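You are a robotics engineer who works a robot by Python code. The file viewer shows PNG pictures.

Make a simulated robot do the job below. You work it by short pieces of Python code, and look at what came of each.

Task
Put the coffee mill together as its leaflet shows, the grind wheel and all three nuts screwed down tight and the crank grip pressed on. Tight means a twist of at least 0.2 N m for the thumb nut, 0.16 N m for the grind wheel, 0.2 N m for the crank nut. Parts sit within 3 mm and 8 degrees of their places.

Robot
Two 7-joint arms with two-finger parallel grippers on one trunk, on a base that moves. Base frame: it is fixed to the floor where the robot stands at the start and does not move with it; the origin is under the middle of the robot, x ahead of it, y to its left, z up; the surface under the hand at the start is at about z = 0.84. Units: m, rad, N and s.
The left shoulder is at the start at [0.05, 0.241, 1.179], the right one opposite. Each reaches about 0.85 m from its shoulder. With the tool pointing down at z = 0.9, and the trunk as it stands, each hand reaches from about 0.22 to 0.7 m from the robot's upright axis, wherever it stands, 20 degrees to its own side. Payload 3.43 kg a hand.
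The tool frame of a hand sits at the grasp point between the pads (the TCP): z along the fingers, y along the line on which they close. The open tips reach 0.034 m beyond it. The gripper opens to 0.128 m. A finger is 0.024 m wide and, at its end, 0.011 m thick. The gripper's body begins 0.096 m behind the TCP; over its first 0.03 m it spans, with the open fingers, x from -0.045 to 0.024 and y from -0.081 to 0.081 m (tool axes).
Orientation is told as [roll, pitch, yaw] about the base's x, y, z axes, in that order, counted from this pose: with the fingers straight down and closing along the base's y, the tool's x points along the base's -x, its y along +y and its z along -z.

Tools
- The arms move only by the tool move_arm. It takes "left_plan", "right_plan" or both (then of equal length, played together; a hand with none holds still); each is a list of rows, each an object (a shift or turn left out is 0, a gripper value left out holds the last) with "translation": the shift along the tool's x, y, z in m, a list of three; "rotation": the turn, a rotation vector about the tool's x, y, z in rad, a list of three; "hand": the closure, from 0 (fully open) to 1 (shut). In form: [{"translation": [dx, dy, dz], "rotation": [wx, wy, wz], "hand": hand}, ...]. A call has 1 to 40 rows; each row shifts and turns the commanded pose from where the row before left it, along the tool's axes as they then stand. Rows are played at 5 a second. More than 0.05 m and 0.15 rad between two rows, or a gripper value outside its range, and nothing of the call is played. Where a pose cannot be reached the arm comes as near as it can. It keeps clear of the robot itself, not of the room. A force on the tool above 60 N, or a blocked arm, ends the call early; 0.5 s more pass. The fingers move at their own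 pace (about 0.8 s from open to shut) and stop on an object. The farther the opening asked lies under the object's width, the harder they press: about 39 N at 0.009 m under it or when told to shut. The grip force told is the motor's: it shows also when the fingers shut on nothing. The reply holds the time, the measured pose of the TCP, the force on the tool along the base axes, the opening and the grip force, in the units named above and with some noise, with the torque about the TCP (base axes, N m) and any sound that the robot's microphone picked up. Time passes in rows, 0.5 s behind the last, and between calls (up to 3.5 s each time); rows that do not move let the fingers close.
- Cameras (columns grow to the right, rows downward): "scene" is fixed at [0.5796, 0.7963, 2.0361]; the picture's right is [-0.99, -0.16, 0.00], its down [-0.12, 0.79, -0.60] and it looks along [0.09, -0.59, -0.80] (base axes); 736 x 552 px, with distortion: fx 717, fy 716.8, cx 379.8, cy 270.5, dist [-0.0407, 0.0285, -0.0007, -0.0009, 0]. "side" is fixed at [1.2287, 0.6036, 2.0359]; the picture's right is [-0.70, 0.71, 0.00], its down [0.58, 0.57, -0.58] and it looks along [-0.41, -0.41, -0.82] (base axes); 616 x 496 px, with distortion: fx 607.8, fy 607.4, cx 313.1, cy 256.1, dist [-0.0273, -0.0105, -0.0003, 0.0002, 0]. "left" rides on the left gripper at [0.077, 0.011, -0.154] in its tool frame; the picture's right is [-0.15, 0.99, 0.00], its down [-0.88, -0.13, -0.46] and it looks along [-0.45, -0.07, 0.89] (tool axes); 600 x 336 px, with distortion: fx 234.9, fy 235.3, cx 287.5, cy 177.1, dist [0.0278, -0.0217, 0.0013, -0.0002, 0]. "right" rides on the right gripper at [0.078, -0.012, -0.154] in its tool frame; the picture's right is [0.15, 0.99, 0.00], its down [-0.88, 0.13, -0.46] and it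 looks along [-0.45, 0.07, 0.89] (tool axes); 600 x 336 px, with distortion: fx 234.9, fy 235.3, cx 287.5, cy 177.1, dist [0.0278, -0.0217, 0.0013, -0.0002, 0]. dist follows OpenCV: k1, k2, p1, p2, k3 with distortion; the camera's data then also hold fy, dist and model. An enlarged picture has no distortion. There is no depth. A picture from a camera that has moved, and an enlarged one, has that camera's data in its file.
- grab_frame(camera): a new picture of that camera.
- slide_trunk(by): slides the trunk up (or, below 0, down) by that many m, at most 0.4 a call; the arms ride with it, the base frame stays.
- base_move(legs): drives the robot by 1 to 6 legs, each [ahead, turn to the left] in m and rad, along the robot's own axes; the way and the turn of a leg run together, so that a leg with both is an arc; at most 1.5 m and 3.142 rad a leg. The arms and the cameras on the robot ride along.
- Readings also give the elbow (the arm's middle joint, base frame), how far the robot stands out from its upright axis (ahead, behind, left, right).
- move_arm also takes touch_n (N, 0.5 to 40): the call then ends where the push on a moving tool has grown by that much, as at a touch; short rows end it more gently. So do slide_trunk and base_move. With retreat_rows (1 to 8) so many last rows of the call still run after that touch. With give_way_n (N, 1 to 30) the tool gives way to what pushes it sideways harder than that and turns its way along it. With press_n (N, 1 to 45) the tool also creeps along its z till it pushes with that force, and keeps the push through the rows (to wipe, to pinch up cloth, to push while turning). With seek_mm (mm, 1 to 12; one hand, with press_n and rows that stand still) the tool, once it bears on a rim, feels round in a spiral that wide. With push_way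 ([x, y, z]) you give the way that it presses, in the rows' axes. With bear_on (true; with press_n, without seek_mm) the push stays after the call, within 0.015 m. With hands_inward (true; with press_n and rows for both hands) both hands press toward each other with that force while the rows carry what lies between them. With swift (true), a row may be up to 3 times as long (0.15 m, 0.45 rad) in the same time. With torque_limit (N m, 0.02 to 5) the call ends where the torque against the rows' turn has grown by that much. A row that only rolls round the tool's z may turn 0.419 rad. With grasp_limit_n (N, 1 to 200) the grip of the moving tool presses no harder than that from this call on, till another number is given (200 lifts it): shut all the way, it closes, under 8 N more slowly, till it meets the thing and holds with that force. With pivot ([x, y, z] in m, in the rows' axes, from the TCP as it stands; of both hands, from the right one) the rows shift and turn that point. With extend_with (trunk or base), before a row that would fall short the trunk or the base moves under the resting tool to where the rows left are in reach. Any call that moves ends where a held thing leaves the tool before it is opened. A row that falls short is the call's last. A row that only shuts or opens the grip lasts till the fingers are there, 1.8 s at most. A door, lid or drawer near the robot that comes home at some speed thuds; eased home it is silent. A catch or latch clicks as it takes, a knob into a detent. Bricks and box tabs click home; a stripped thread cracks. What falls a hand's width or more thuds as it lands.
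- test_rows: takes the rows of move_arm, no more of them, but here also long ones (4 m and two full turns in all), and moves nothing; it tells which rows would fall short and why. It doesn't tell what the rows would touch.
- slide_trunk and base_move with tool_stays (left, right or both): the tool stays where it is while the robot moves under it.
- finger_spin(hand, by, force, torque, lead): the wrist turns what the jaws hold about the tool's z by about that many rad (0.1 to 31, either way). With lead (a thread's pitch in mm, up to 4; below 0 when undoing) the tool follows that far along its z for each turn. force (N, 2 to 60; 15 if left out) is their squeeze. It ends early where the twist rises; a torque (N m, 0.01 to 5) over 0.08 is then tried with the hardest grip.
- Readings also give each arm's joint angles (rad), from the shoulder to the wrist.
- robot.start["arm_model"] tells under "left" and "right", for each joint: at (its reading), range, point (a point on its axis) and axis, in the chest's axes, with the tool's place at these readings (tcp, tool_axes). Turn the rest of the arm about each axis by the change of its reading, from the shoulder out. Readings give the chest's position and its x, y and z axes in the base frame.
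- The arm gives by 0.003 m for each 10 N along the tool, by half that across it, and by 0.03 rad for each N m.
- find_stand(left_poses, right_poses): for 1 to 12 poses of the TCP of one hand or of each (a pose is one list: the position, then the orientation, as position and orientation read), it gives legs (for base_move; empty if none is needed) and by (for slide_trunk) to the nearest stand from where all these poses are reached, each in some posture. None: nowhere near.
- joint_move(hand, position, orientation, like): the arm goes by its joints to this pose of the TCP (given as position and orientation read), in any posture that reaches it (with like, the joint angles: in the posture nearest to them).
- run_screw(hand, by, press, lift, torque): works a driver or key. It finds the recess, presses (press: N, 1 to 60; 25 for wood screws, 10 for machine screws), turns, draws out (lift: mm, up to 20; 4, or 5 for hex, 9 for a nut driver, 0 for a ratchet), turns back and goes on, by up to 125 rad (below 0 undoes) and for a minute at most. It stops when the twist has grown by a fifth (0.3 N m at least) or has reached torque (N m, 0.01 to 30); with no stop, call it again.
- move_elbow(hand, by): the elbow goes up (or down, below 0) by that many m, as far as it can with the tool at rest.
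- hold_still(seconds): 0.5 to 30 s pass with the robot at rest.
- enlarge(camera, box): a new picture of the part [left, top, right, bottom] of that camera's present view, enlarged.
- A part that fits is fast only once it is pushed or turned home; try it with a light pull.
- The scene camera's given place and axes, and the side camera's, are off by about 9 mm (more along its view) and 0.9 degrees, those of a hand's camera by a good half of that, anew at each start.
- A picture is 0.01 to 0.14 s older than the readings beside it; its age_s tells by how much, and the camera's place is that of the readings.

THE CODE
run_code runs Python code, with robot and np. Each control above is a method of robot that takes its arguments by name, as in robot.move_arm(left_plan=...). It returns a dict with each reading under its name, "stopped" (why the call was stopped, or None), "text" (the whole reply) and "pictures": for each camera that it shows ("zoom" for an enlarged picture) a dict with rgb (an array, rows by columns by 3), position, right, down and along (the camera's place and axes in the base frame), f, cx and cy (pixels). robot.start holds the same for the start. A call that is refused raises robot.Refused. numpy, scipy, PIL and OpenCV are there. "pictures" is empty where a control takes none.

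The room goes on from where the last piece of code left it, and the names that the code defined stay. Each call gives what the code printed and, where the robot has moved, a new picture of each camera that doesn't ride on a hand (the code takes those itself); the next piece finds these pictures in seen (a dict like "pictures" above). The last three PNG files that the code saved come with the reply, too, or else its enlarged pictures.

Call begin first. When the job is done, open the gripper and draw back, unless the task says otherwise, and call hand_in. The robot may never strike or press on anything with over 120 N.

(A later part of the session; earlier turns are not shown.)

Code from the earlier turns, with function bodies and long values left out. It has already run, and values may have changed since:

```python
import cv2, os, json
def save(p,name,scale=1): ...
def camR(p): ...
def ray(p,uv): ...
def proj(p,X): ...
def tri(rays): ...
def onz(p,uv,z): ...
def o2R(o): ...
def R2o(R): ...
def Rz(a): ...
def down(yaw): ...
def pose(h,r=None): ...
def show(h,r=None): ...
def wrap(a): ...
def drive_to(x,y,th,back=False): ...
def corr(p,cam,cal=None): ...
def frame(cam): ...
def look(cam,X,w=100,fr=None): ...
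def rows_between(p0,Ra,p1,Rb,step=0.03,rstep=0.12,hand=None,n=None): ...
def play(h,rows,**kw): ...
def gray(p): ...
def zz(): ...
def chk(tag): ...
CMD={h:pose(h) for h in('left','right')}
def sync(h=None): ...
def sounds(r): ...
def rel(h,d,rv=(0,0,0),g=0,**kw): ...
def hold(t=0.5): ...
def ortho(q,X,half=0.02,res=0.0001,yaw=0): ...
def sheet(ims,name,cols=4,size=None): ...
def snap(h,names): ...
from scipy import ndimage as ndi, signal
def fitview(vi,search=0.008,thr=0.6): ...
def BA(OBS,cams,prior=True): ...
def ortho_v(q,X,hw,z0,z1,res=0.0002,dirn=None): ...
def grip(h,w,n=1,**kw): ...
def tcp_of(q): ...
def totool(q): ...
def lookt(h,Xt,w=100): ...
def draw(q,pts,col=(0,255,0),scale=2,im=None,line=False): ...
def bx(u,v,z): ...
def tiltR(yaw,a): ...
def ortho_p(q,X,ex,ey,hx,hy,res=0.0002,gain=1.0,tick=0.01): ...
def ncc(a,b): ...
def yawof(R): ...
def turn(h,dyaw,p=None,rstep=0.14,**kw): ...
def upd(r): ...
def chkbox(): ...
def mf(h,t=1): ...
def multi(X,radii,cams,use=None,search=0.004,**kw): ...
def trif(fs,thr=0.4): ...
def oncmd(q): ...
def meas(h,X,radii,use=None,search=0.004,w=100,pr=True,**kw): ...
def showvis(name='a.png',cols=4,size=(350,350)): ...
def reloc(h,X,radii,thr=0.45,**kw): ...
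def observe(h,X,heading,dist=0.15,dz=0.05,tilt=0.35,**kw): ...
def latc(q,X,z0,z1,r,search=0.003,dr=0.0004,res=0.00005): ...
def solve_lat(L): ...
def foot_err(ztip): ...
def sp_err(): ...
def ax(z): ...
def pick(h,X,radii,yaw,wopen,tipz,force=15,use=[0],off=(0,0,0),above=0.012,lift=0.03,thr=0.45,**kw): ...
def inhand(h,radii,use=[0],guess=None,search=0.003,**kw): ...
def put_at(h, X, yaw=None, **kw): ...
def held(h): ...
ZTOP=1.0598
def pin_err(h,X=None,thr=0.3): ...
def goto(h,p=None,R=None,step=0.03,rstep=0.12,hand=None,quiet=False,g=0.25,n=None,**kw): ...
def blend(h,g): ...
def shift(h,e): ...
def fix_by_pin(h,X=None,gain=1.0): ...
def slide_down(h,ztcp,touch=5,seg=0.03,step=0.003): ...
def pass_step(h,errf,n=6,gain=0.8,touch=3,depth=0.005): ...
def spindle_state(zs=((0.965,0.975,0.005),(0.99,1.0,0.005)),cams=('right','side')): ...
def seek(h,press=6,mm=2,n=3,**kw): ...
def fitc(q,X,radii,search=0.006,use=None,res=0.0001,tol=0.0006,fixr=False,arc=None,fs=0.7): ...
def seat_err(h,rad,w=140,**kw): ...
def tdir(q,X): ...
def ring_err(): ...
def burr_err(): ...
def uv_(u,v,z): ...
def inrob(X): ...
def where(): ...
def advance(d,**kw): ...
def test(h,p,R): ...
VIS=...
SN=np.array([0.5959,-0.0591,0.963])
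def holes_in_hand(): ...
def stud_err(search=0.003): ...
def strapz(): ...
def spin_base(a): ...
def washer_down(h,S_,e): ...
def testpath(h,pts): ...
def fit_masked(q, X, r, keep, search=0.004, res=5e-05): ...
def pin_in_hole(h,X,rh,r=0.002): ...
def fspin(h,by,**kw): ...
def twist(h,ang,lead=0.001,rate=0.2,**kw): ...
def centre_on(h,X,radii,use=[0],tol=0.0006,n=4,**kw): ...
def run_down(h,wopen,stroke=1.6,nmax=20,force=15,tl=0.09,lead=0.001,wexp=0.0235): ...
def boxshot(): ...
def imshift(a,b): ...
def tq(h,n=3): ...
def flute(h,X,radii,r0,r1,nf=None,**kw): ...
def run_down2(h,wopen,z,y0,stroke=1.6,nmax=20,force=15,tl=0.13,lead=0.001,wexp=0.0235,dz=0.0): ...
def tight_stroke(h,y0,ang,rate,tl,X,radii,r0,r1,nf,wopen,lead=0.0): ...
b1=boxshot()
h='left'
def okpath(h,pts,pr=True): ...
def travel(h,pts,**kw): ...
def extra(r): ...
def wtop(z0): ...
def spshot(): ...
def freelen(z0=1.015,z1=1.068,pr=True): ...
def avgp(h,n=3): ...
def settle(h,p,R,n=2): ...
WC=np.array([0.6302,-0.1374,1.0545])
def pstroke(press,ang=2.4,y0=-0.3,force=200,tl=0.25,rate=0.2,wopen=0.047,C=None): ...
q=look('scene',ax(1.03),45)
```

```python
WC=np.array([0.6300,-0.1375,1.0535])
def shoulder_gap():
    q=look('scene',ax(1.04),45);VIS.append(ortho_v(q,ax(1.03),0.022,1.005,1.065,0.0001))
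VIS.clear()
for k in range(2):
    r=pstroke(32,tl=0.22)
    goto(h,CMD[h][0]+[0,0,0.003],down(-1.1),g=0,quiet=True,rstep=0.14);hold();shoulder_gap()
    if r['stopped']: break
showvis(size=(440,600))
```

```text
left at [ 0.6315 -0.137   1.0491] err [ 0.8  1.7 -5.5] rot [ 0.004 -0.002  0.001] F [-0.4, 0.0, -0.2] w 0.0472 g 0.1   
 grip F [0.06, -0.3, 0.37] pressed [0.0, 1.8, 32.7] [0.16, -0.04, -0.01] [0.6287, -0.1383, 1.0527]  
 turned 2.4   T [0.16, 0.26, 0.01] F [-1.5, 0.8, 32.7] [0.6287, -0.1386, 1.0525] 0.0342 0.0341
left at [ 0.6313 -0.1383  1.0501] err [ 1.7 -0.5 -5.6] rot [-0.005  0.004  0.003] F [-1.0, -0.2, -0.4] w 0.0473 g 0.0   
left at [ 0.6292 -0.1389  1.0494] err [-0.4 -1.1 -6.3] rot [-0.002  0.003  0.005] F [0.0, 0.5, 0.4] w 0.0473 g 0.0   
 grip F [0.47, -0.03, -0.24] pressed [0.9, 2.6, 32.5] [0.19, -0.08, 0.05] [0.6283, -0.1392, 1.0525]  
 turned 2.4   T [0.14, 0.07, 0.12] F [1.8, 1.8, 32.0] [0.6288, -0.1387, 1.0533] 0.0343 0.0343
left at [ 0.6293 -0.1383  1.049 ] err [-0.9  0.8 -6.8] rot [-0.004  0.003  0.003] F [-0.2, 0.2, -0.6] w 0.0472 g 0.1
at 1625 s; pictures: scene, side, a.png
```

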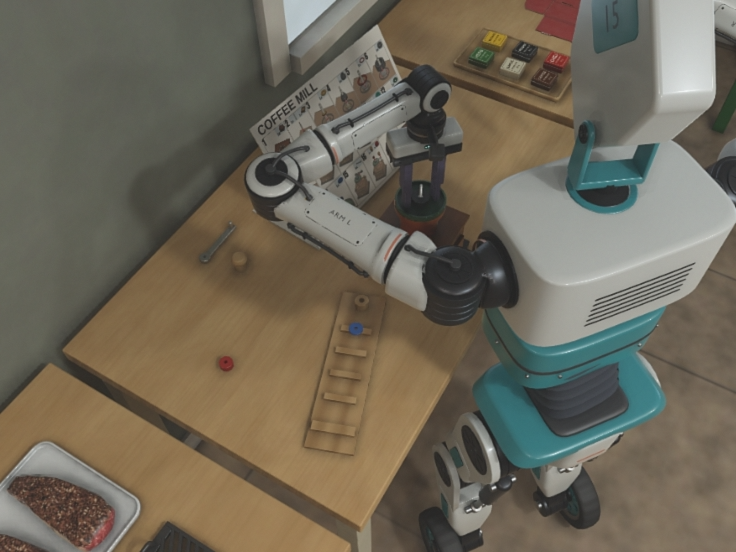

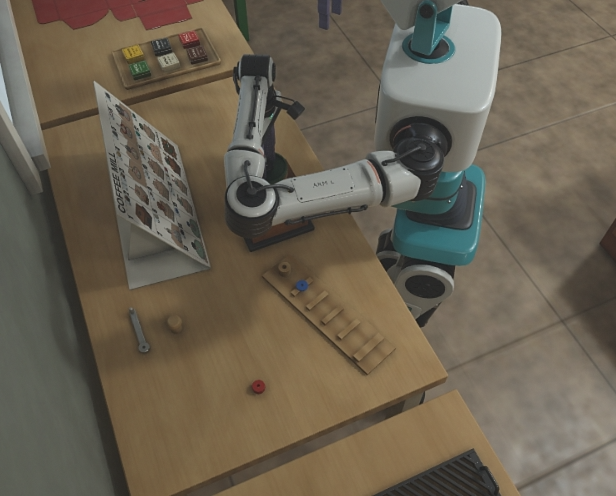

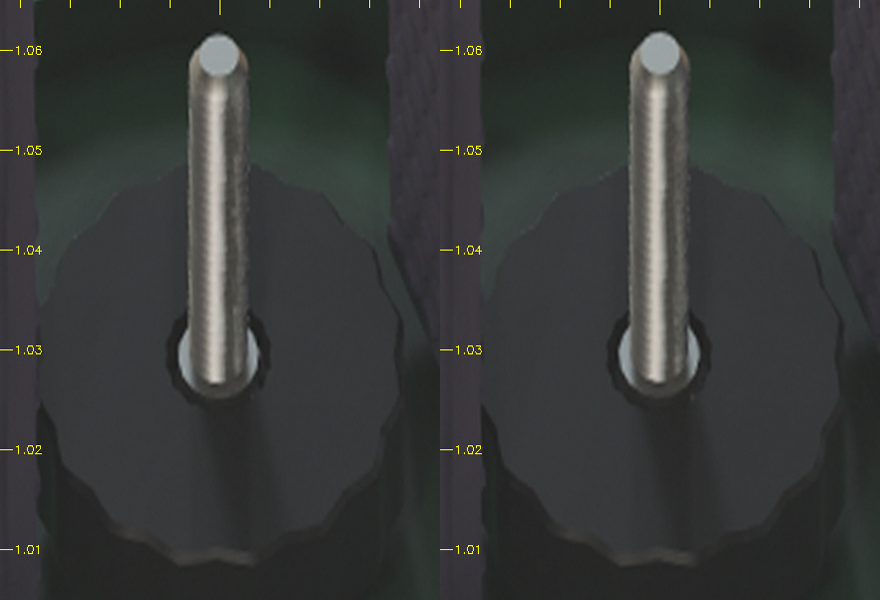

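```python
def ptwist(press,ang,tl,rate=0.1):
    r=play(h,[{}]*5,press_n=press,bear_on=True);T0=r[h+'_torque'][2]
    r,a=twist(h,ang,0.0,rate=rate,torque_limit=tl,press_n=press)
    print(' N',press,'tl',tl,'T0',T0,'turned',round(a,2),'TRIP' if r['stopped'] else '',(r['stopped'] or '')[25:70],extra(r) or '','T',r[h+'_torque'],'F',r[h+'_contact_force'],r[h+'_position'],r[h+'_width'])
    return r
def pgrip(y0=-0.3,C=None):
    C=WC if C is None else C
    CMD[h]=(avgp(h,2),CMD[h][1]);goto(h,C,down(y0),g=0,quiet=True,rstep=0.14);settle(h,C,down(y0))
    grip(h,0,grasp_limit_n=200);r0=hold();print(' grip',r0[h+'_mean force'],r0[h+'_width'])
def prelease(wopen=0.047):
    F=hold()[h+'_mean force'][2]
    if F>4: play(h,[{'translation':[0,0,-F*0.0003/2]}]*2)
    grip(h,wopen);hold();CMD[h]=(avgp(h,2),down(yawof(pose(h)[1])))
WC=np.array([0.6297,-0.1380,1.0535])
pgrip(-0.2)
for tl in [0.13,0.16,0.19,0.22]:
    r=ptwist(40,0.7,tl)
    if not r['stopped']: break
prelease()
```

```text
grip [0.22, -0.07, 0.05] 0.0355
 N 40 tl 0.13 T0 -0.11 turned 0.02 TRIP nd): the torque grew by the amount asked; the  T [0.23, 0.01, -0.02] F [-0.2, 1.8, 1.7] [0.6281, -0.1399, 1.0496] 0.0345
 N 40 tl 0.16 T0 0.04 turned 0.04 TRIP nd): the torque grew by the amount asked; the  T [0.08, 0.06, 0.0] F [-0.4, 2.8, 1.6] [0.6291, -0.1404, 1.0484] 0.0345
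 N 40 tl 0.19 T0 0.03 turned 0.16 TRIP nd): the torque grew by the amount asked; the  T [0.01, -0.08, -0.01] F [-0.5, 4.3, 1.3] [0.6293, -0.1411, 1.0481] 0.0345
 N 40 tl 0.22 T0 0.01 turned 0.7    T [0.19, -0.18, 0.18] F [0.7, 8.6, 38.9] [0.6308, -0.1399, 1.0458] 0.0344
at 1648 s; pictures: scene, side
```

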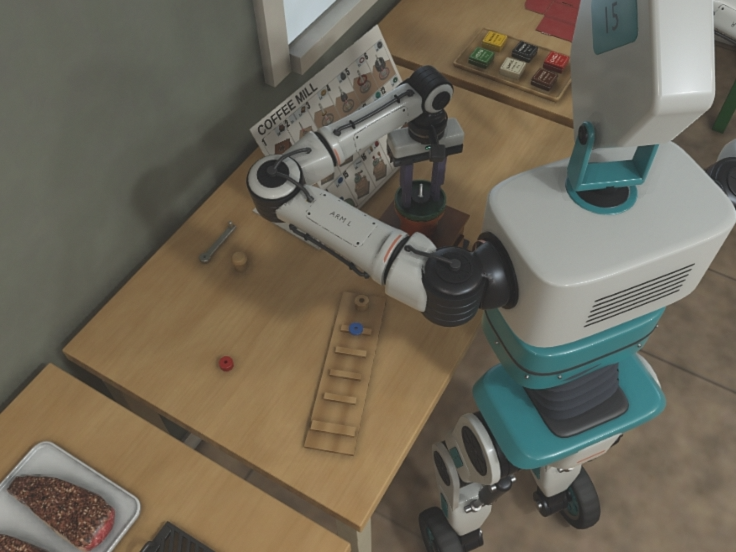

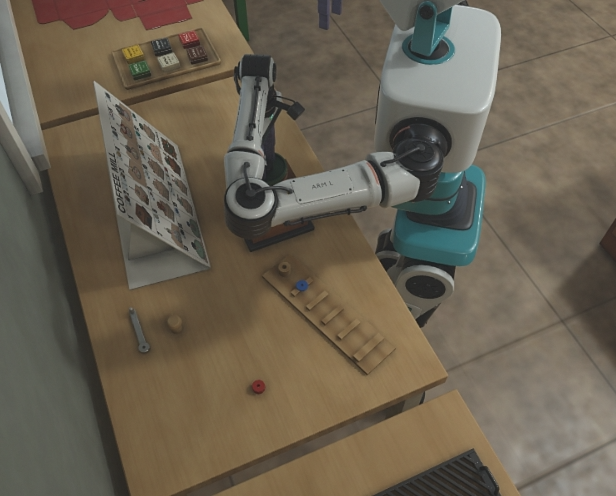

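```python
goto(h,[WC[0],WC[1],1.062],down(-1.1),g=0);hold();sync(h)
VIS.clear();shoulder_gap()
q=look('scene',ax(1.02),100);f=fitc(q,ax(1.0218),[0.046,0.0495],search=0.004,res=0.0002,tol=0.001,fs=2);print(f['X'],f['good']);VIS.append(f['vis'])
b2=boxshot();VIS.extend([np.asarray(i).astype(np.uint8) for i in [b2[1]['rgb'],np.clip(imshift(b1[1],b2[1])*8,0,255)[...,None].repeat(3,2)]])
showvis(size=(460,520))
q=oncmd(look(h,ax(1.035),70));save(q,'l.png',2)
```

```text
left at [ 0.6286 -0.141   1.057 ] err [-1.1 -3.  -5. ] rot [-0.002 -0.003 -0.001] F [-0.1, -0.1, 0.1] w 0.0472 g 0.0   
[ 0.6295 -0.1393  1.0218] 0.7722222222222223
at 1649 s; pictures: scene, side, a.png, l.png
```

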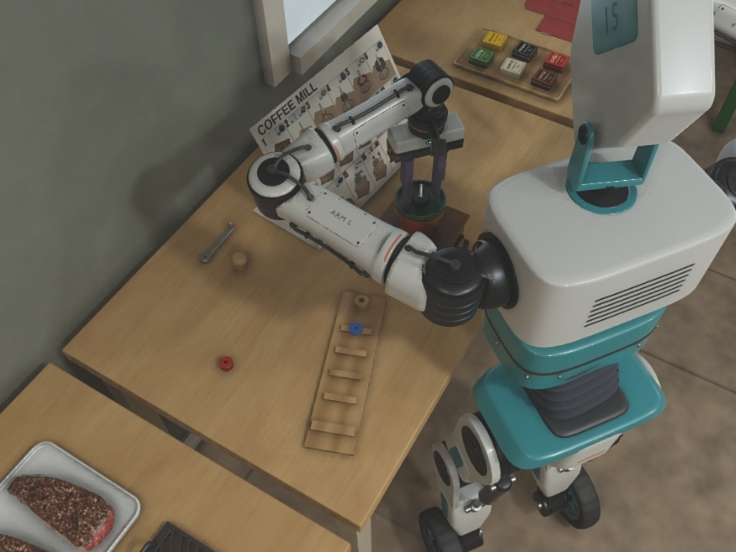

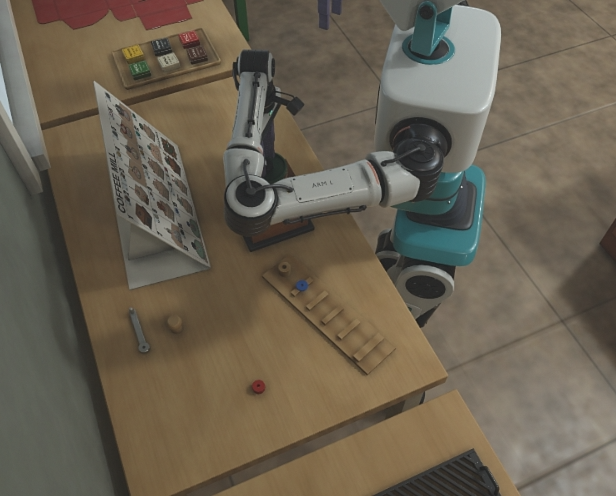

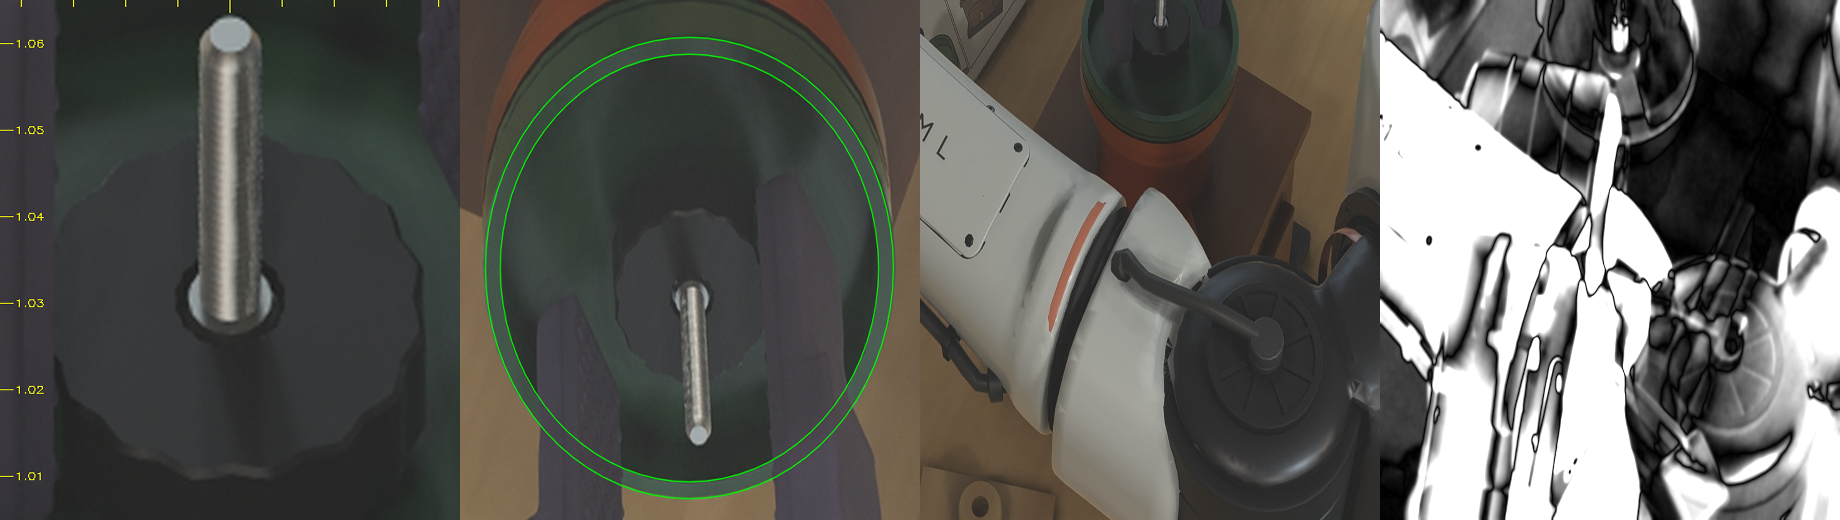

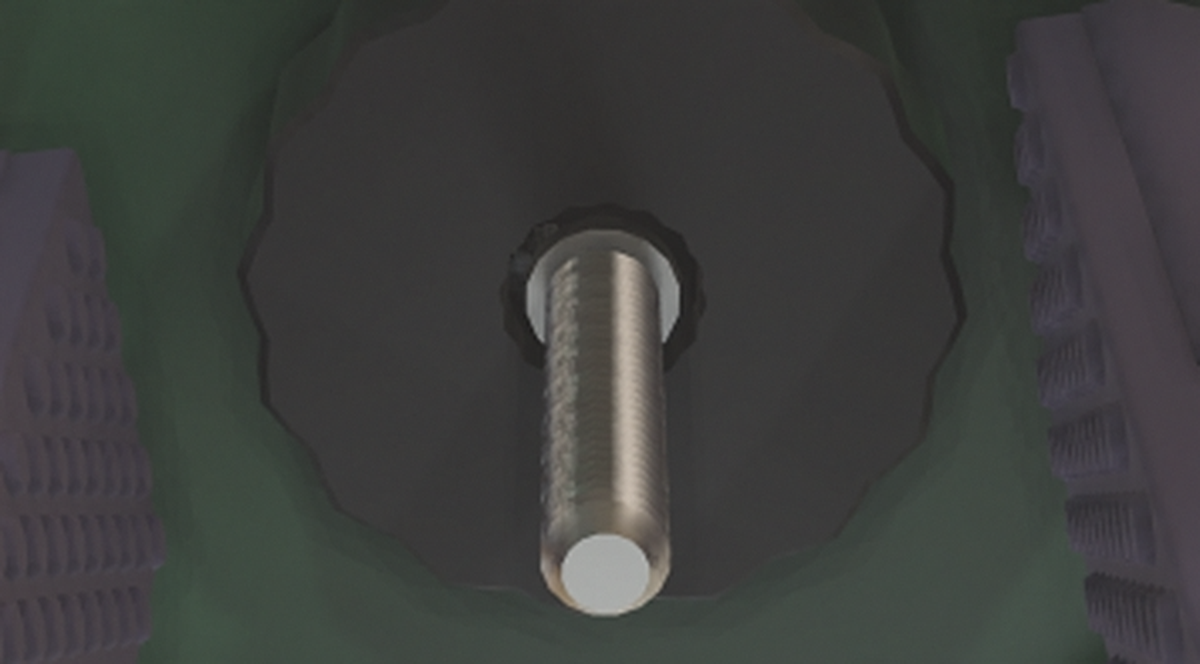

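```python
def outline(q,X,r0,r1,res=0.00002,sg=2.0,sign=0):
    im=ortho(q,X,r1+0.0005,res).astype(np.float32).mean(2);n=(im.shape[0]-1)//2
    im=cv2.GaussianBlur(im,(0,0),sg)
    th=np.linspace(0,2*np.pi,720,endpoint=False);rr=np.arange(r0,r1,res/2)
    P=ndi.map_coordinates(im,[n-np.outer(rr,np.sin(th))/res,n+np.outer(rr,np.cos(th))/res],order=1)
    G=np.gradient(P,axis=0);G=np.abs(G) if sign==0 else np.maximum(sign*G,0)
    W=np.maximum(G-0.5*G.max(0),0)+1e-9
    return th,(W*rr[:,None]).sum(0)/W.sum(0),G.max(0),im
def harm(th,rad,w,ks):
    out=[]
    for k in ks:
        A=np.stack([np.ones_like(th)]+[f(j*th) for j in (1,2,3,4) for f in (np.cos,np.sin)]+[np.cos(k*th),np.sin(k*th)],1);ww=w.copy()
        for it in range(4):
            c=np.linalg.lstsq(A*ww[:,None],rad*ww,rcond=None)[0];e=rad-A@c;s=1.5*np.median(np.abs(e[w>0]))+1e-7;ww=w/np.sqrt(1+(e/(2*s))**2)
        out.append((k,np.hypot(*c[-2:]),np.arctan2(c[-1],c[-2])/k))
    return out
def phases(pr=True,ks=None):
    q=oncmd(look(h,ax(1.04),100))
    fp=fitc(q,ax(ZTOP),[0.002],search=0.005,tol=0.0003,fixr=True)
    th,rad,g,im=outline(q,fp['X'],0.0016,0.0025,sign=-1);w=(g>0.4*np.median(g)).astype(float);tip=harm(th,rad,w,ks or [16])
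    fs=fitc(q,np.array([*fp['X'][:2],1.0295]),[0.004,0.0052],use=[0],search=0.003,tol=0.0003)
    th,rad,g,im2=outline(q,fs['X'],0.0035,0.0045,sign=-1);d=(fp['X']-q['position']);a0=np.arctan2(d[1],d[0])
    w=((np.abs(wrap(th-a0))>1.1)&(g>0.3*np.median(g))).astype(float);sh=harm(th,rad,w,ks or [16])
    th,rad,g,im3=outline(q,fs['X'],0.0172,0.0198,res=0.00005,sg=3);w=((np.abs(wrap(th-a0))<2.0)&(np.abs(wrap(th-a0))>0.3)).astype(float);wh=harm(th,rad,w,ks or [16])
    VIS.extend([np.clip(cv2.resize(i,(400,400))*s,0,255).astype(np.uint8)[...,None].repeat(3,2) for i,s in ((im,1.2),(im2,1.5),(im3,2.5))])
    if pr:
        for nm,o in (('tip',tip),('shoulder',sh),('wheel',wh)): print(' ',nm,[(k,round(a*1e6),round(p,3)) for k,a,p in o])
    return tip,sh,wh
VIS.clear();phases(ks=[10,12,14,15,16,18,20,24]);showvis(cols=3,size=(500,500))
```

```text
tip [(10, 9, np.float64(0.286)), (12, 6, np.float64(0.093)), (14, 4, np.float64(0.187)), (15, 5, np.float64(-0.101)), (16, 8, np.float64(0.122)), (18, 5, np.float64(-0.067)), (20, 5, np.float64(0.046)), (24, 4, np.float64(0.058))]
  shoulder [(10, 3, np.float64(-0.061)), (12, 8, np.float64(0.033)), (14, 10, np.float64(0.046)), (15, 10, np.float64(0.009)), (16, 30, np.float64(0.114)), (18, 3, np.float64(0.108)), (20, 4, np.float64(-0.116)), (24, 1, np.float64(0.043))]
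  wheel [(10, 97, np.float64(-0.026)), (12, 129, np.float64(-0.222)), (14, 253, np.float64(-0.202)), (15, 91, np.float64(-0.053)), (16, 369, np.float64(-0.134)), (18, 268, np.float64(-0.056)), (20, 117, np.float64(-0.073)), (24, 100, np.float64(0.101))]
at 1649 s; pictures: a.png
```

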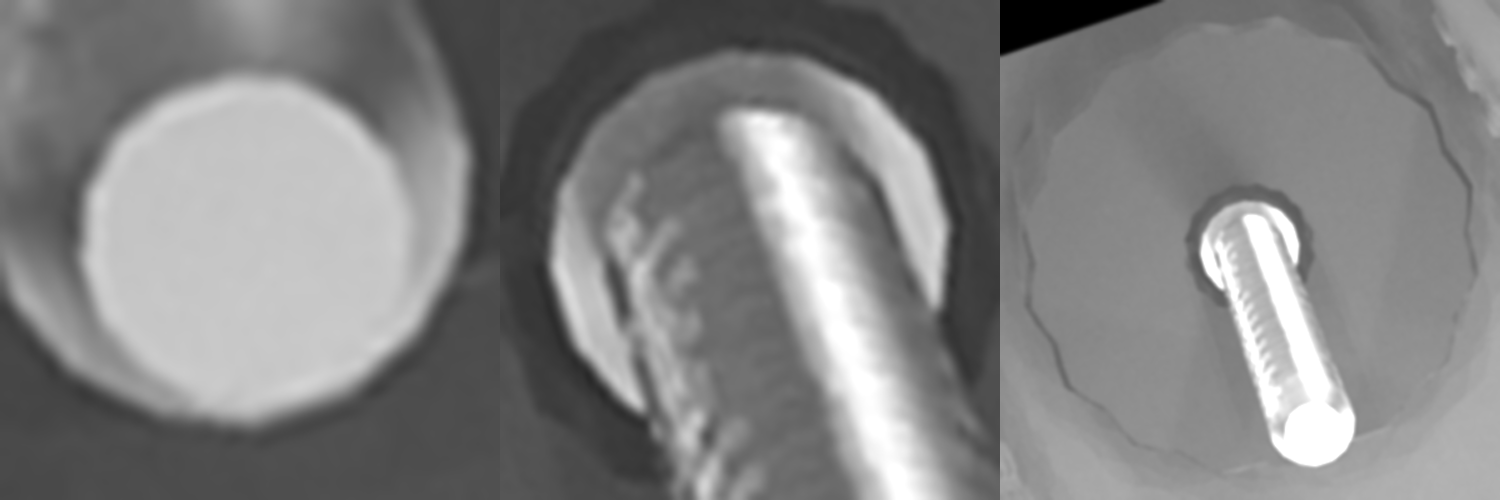

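```python
def wr16(a): return (a+np.pi/16)%(np.pi/8)-np.pi/16
def phases(n=2,vis=True):
    out=[]
    for i in range(n):
        hold();q=oncmd(look(h,ax(1.04),100))
        fp=fitc(q,ax(ZTOP),[0.002],search=0.006,tol=0.0003,fixr=True)
        fs=fitc(q,np.array([*fp['X'][:2],1.0295]),[0.004,0.0052],use=[0],search=0.003,tol=0.0003)
        d=(fp['X']-q['position']);a0=np.arctan2(d[1],d[0])
        th,rad,g,im2=outline(q,fs['X'],0.0035,0.0045,sign=-1)
        w=((np.abs(wrap(th-a0))>1.1)&(g>0.3*np.median(g))).astype(float);sh=harm(th,rad,w,[16])[0]
        th,rad,g,im3=outline(q,fs['X'],0.00475,0.0058,sg=4,sign=1);w=((np.abs(wrap(th-a0))>0.8)&(g>0.3*np.median(g))).astype(float);ho=harm(th,rad,w,[16])[0]
        out.append((sh[2],ho[2],wr16(ho[2]-sh[2])))
        print('  spindle',round(sh[2],3),'(%d)'%(sh[1]*1e6),'wheel',round(ho[2],3),'(%d)'%(ho[1]*1e6),'REL',round(out[-1][2],3))
    if vis: VIS.append(np.clip(cv2.resize(im3,(400,400))*2.2,0,255).astype(np.uint8)[...,None].repeat(3,2))
    return out
def to_view(z=1.058):
    goto(h,None,down(-1.1),g=0,quiet=True,rstep=0.14);settle(h,np.array([WC[0],WC[1],z]),down(-1.1))
VIS.clear();to_view();phases()
pgrip(-1.1);r,a=twist(h,0.12,0.0,rate=0.04);show(h);grip(h,0.047);to_view();phases()
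showvis(cols=3,size=(500,500))
```

```text
spindle 0.122 (28) wheel -0.121 (94) REL 0.15
  spindle 0.114 (24) wheel -0.115 (105) REL 0.164
 grip [0.47, 0.11, -0.17] 0.0344
left p [ 0.631  -0.1382  1.0537] o [-0.003  0.    -1.217] F [-0.1, 0.4, -0.2] T [0.02, 0.02, 0.05] w 0.0344 g 39.2 stop None
  spindle 0.005 (34) wheel 0.152 (99) REL 0.148
  spindle 0.001 (30) wheel 0.149 (88) REL 0.148
at 1669 s; pictures: scene, side, a.png
```

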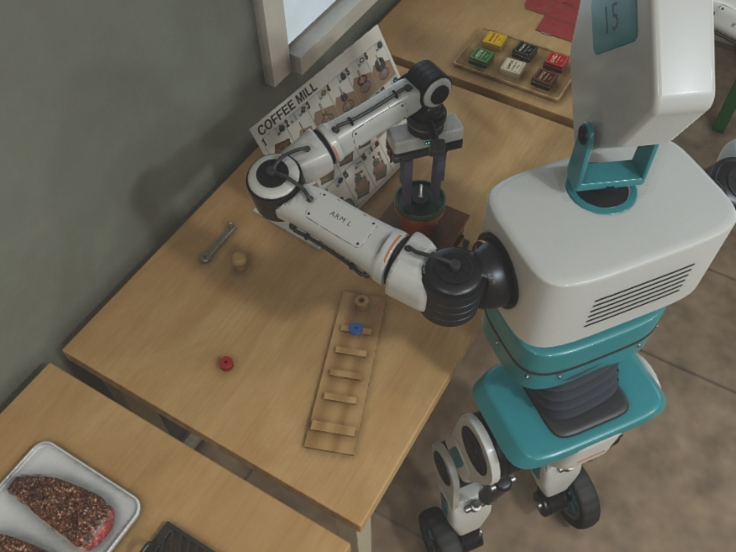

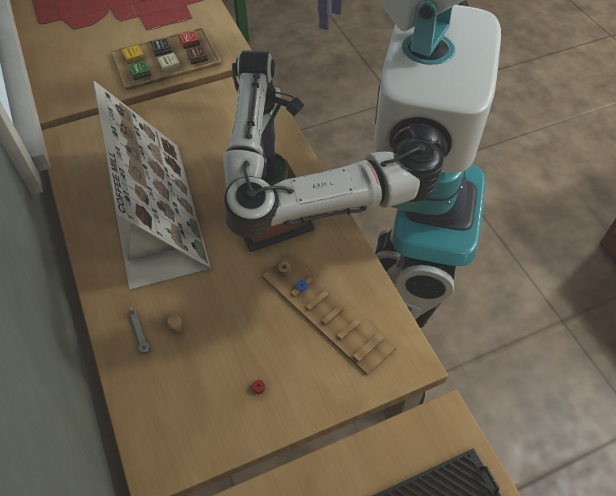

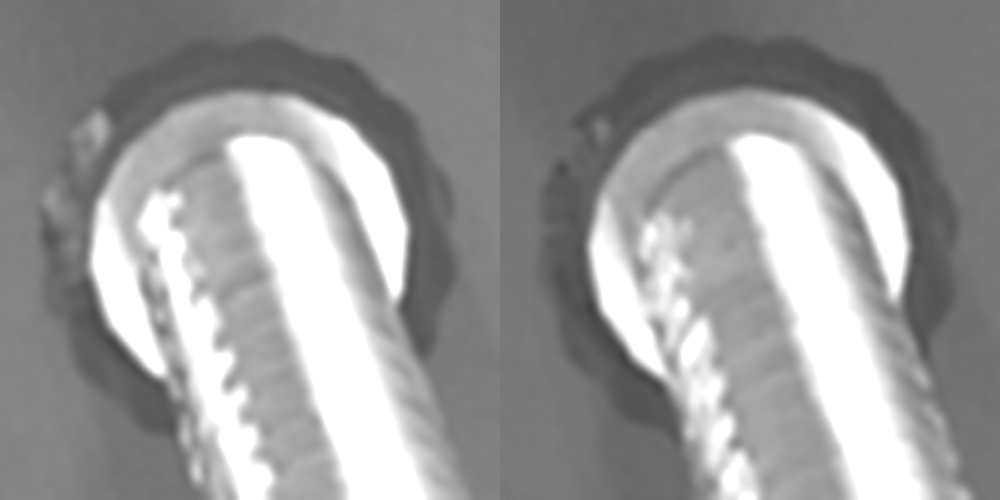

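```python
VIS.clear()
def prelease(wopen=0.047):
    F=hold()[h+'_mean force'][2]
    if F>4: play(h,[{'translation':[0,0,-F*0.0003/2]}]*2)
    grip(h,wopen);hold();play(h,[{'translation':[0,0,-0.004],'rotation':[0,0,-0.01]}]);hold();CMD[h]=(avgp(h,2),down(yawof(pose(h)[1])))
WC=np.array([0.6300,-0.1378,1.0545])
for k in range(2):
    pgrip(-1.1);r=ptwist(38,0.3,0.4,rate=0.1);prelease();to_view();phases(vis=False)
```

```text
grip [-0.02, 0.31, 0.01] 0.0355
 N 38 tl 0.4 T0 -0.02 turned 0.3    T [0.07, -0.09, 0.14] F [1.1, 0.0, 36.1] [0.6296, -0.1373, 1.0487] 0.0341
  spindle -0.153 (28) wheel -0.022 (89) REL 0.131
  spindle -0.156 (25) wheel -0.016 (94) REL 0.14
 grip [0.04, -0.09, -0.02] 0.0366
 N 38 tl 0.4 T0 -0.06 turned 0.11 TRIP nd): the torque grew by the amount asked; the  T [0.05, 0.05, -0.03] F [-1.3, 0.0, 1.6] [0.6299, -0.1397, 1.0452] 0.0346
  spindle -0.006 (25) wheel 0.142 (104) REL 0.148
  spindle -0.002 (25) wheel 0.144 (93) REL 0.145
at 1708 s; pictures: scene, side, 2852_zoom.png, 2886_zoom.png, 2889_zoom.png
```

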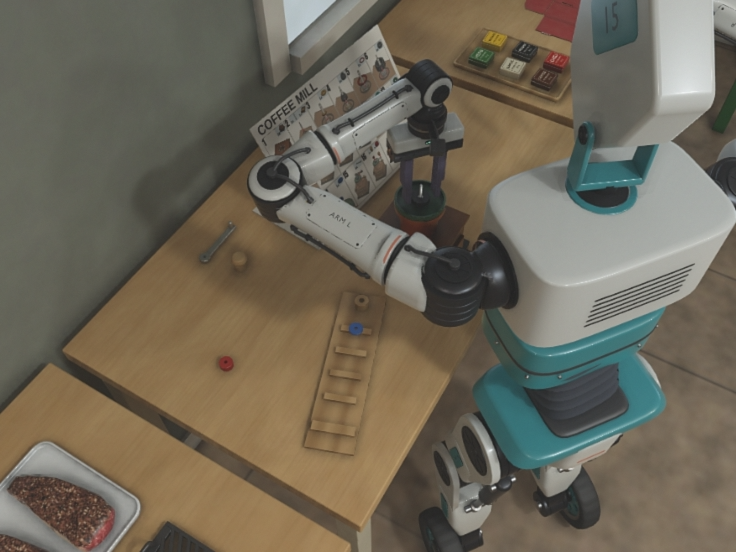

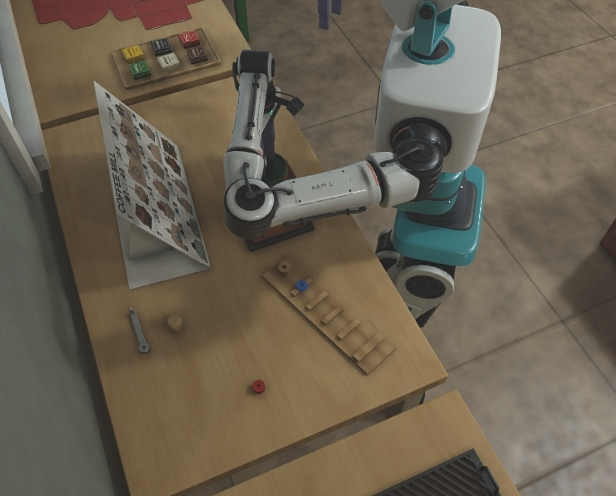

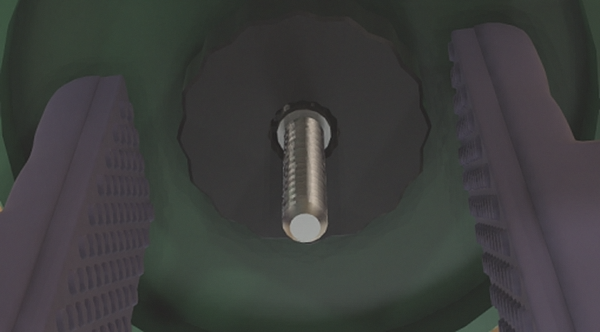

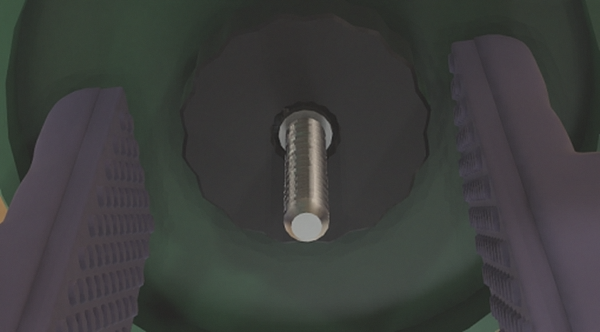

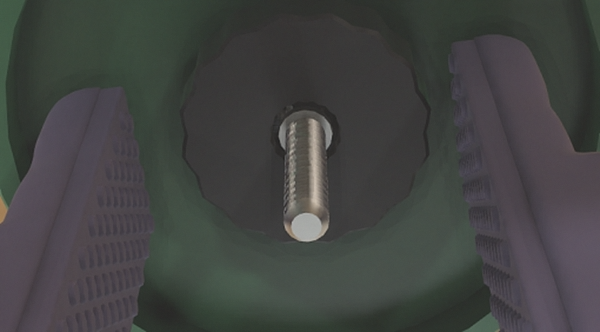

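```python
VIS.clear()
def tip_on(y0,zc=1.066,w=0.018):
    CMD[h]=(avgp(h,2),CMD[h][1]);goto(h,[*CMD[h][0][:2],zc+0.003],g=0,quiet=True)
    goto(h,[WC[0],WC[1],zc],down(y0),g=0,quiet=True,rstep=0.14);settle(h,np.array([WC[0],WC[1],zc]),down(y0))
    grip(h,w,grasp_limit_n=200);hold()
    r=rel(h,[0,0,-0.008],step=0.001,touch_n=3,quiet=True);print(' touch',r[h+'_position'],r[h+'_width'])
def tip_off():
    F=hold()[h+'_mean force'][2]
    play(h,[{'translation':[0,0,-(max(F,0)*0.0003+0.008)/3]}]*3);hold();grip(h,0.047);hold();CMD[h]=(avgp(h,2),down(yawof(pose(h)[1])))
tip_on(-0.9)
r=ptwist(45,0.35,0.45,rate=0.07)
tip_off();to_view();phases(vis=False)
```

```text
left at [ 0.6312 -0.1366  1.0611] err [1.2 1.2 3.1] rot [-0.001 -0.001 -0.005] F [0.3, 0.6, -0.5] w 0.0187 g 0.1 STOP stopped in row 8 (left hand): the force on the tool changed by as much as w 
 touch [0.6312, -0.1366, 1.0611] 0.0187
 N 45 tl 0.45 T0 0.0 turned 0.35    T [0.45, -0.05, 0.07] F [0.7, 2.4, 45.4] [0.63, -0.1373, 1.0608] 0.0187
  spindle 0.041 (31) wheel 0.178 (96) REL 0.137
  spindle 0.036 (26) wheel 0.181 (94) REL 0.145
at 1731 s; pictures: scene, side, 2926_zoom.png, 2929_zoom.png
```

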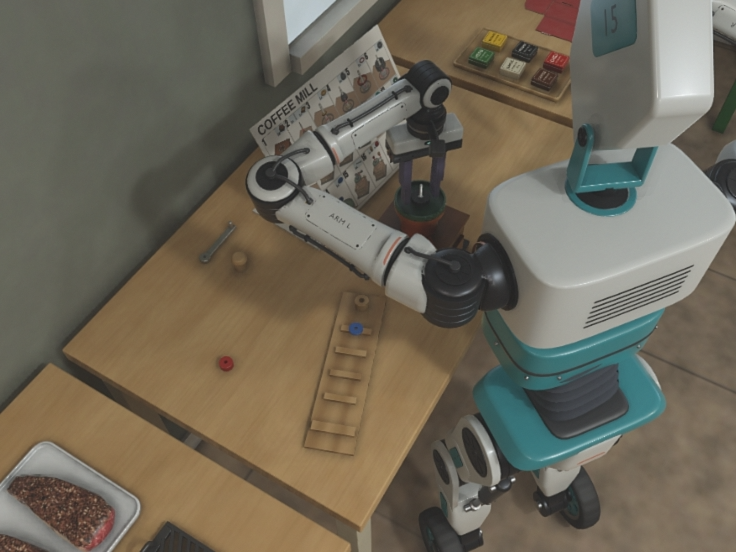

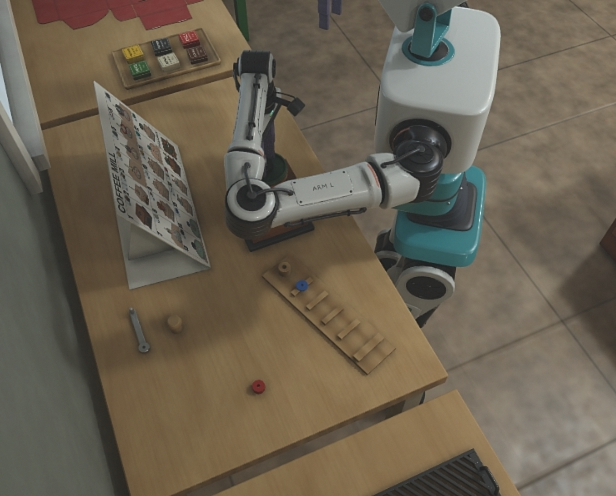

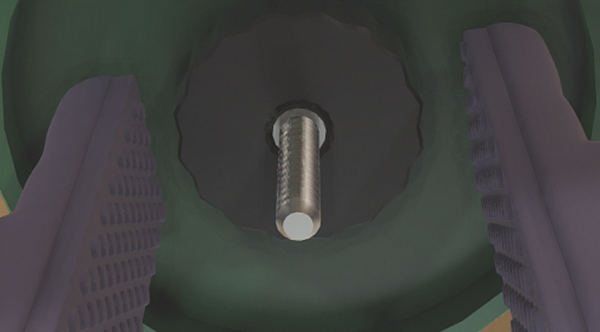

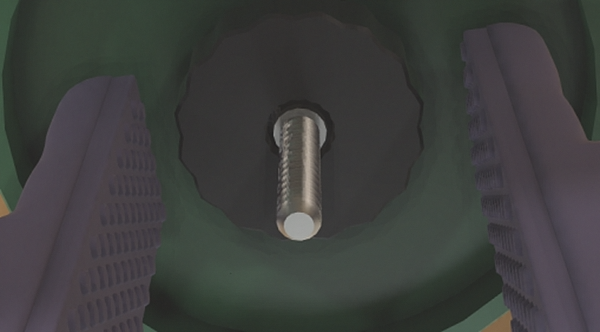

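```python
tip_on(-0.3)
for tl in [0.10,0.13,0.16,0.19,0.22]:
    r=ptwist(45,0.6,tl,rate=0.15)
    if not r['stopped']: break
for k in range(4):
    r,a=twist(h,0.3,0.0,rate=0.15,press_n=45,bear_on=True);print(r[h+'_torque'],r[h+'_contact_force'])
tip_off();to_view();phases(vis=False)
```

```text
left at [ 0.6298 -0.1378  1.0618] err [-0.2  0.   3.8] rot [-0.003 -0.    -0.001] F [0.5, -0.3, 0.1] w 0.0183 g 0.0 STOP stopped in row 6 (left hand): the force on the tool changed by as much as w 
 touch [0.6298, -0.1378, 1.0618] 0.0183
 N 45 tl 0.1 T0 0.0 turned 0.01 TRIP nd): the torque grew by the amount asked; the  T [-0.06, -0.04, 0.0] F [0.5, -0.3, 2.3] [0.6294, -0.1404, 1.0613] 0.0184
 N 45 tl 0.13 T0 0.02 turned 0.01 TRIP nd): the torque grew by the amount asked; the  T [-0.03, 0.05, -0.06] F [-0.3, -0.6, 3.6] [0.6313, -0.1415, 1.062] 0.0184
 N 45 tl 0.16 T0 -0.05 turned 0.04 TRIP nd): the torque grew by the amount asked; the  T [-0.02, 0.01, 0.02] F [-0.1, 0.3, 5.8] [0.631, -0.1405, 1.062] 0.0184
 N 45 tl 0.19 T0 0.0 turned 0.09 TRIP nd): the torque grew by the amount asked; the  T [0.03, -0.02, 0.0] F [0.3, 0.0, 5.3] [0.6313, -0.1445, 1.0608] 0.0184
 N 45 tl 0.22 T0 -0.1 turned 0.57 TRIP nd): the torque grew by the amount asked; the  T [-0.08, -0.07, -0.01] F [0.4, -0.4, 4.4] [0.6307, -0.1471, 1.0622] 0.0184
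[0.26, 0.0, 0.06] [0.2, -0.1, 30.8]
[0.41, 0.03, 0.24] [-4.6, 0.2, 45.3]
[0.5, 0.22, 0.3] [-8.4, 3.6, 43.6]
[0.63, 0.32, 0.31] [-11.2, 7.6, 47.4]
left at [ 0.6314 -0.1458  1.0634] err [ 7.6 -1.3  0.7] rot [-0.005  0.002 -0.003] F [0.0, 0.1, 0.9] w 0.0469 g 0.0   
  spindle -0.183 (23) wheel -0.056 (106) REL 0.127
  spindle -0.177 (30) wheel -0.054 (102) REL 0.124
at 1769 s; pictures: scene, side, 2978_zoom.png, 2981_zoom.png
```

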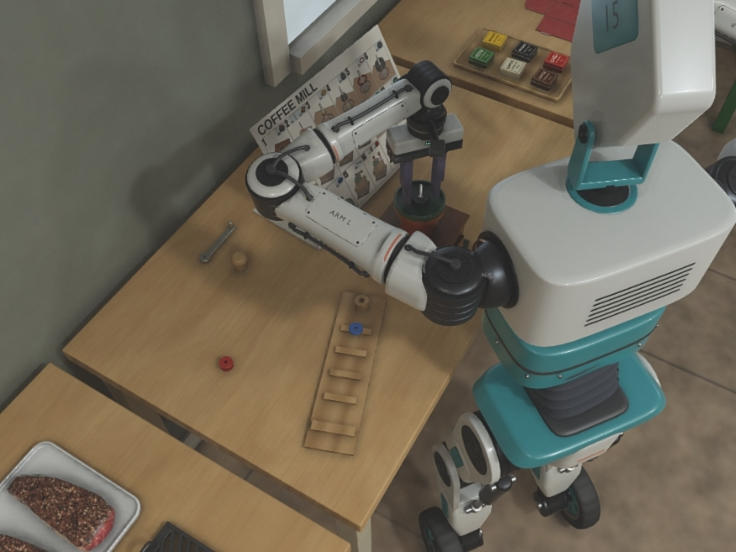

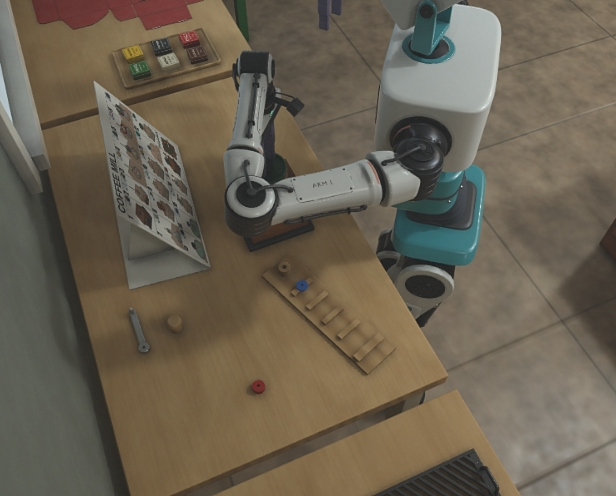

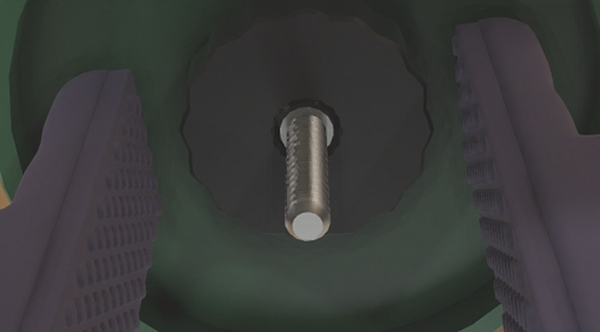

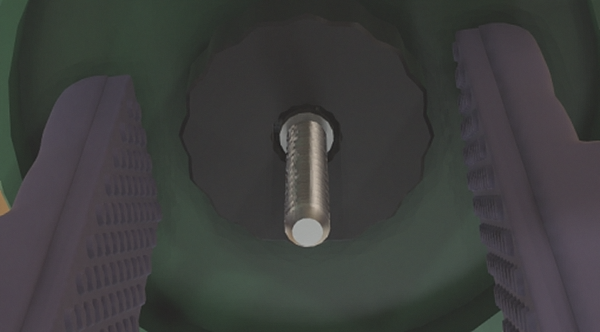

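```python
goto(h,[WC[0],WC[1],1.115],quiet=True)
pts=[(uv_(0.72,0.24,1.115),down(-1.1)),(uv_(0.80,0.35,1.05),down(-0.7)),(uv_(0.90,0.45,1.0),down(-0.5))]
travel(h,pts);hold()
VIS.clear()
def tri2(X,radii,**kw):
    fs=multi(X,radii,['scene','side'],**kw);VIS.extend([g['vis'] for g in fs]);return trif(fs,0.2)
for i in range(2): hold();Xt=tri2(ax(ZTOP),[0.002],search=0.005,tol=0.0003,fixr=True)
qa,qb=look('scene',ax(ZTOP),120),look('side',ax(ZTOP),100)
print('before',tri([ray(qa,proj(qa,np.array([0.6298,-0.1375,1.0598]))),ray(qb,proj(qb,np.array([0.6297,-0.1371,1.0598])))]))
tri2(np.array([SN[0],SN[1],0.963]),[0.002],search=0.004,tol=0.0003,fixr=True)
b2=boxshot();VIS.extend([np.asarray(i).astype(np.uint8) for i in [b2[0]['rgb'],np.clip(imshift(b1[0],b2[0])*8,0,255)[...,None].repeat(3,2)]])
showvis(size=(420,420))
```

```text
17 every row is in reach
left at [1.0022 0.101  0.9998] err [ 1.1 -0.1 -0.2] rot [-0.    -0.001 -0.004] F [0.2, 0.4, 0.0] w 0.0469 g 0.0   
  scene [ 0.63   -0.138   1.0598] [2.06] 0.84
  side [ 0.63   -0.1377  1.0598] [2.08] 0.66
  tri [ 0.63   -0.1377  1.06  ] [0.11 0.11]
  scene [ 0.63   -0.138   1.0598] [2.06] 0.82
  side [ 0.63   -0.1377  1.0598] [2.06] 0.69
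  tri [ 0.63   -0.1376  1.06  ] [0.11 0.11]
before (array([ 0.6298, -0.137 ,  1.0601]), [0.00013256785937127813, 0.000132567859371422])
  scene [ 0.596  -0.0594  0.963 ] [1.94] 0.56
  side [ 0.5962 -0.0592  0.963 ] [1.98] 0.86
  tri [ 0.5961 -0.0595  0.9628] [0.08 0.08]
at 1778 s; pictures: scene, side, a.png
```

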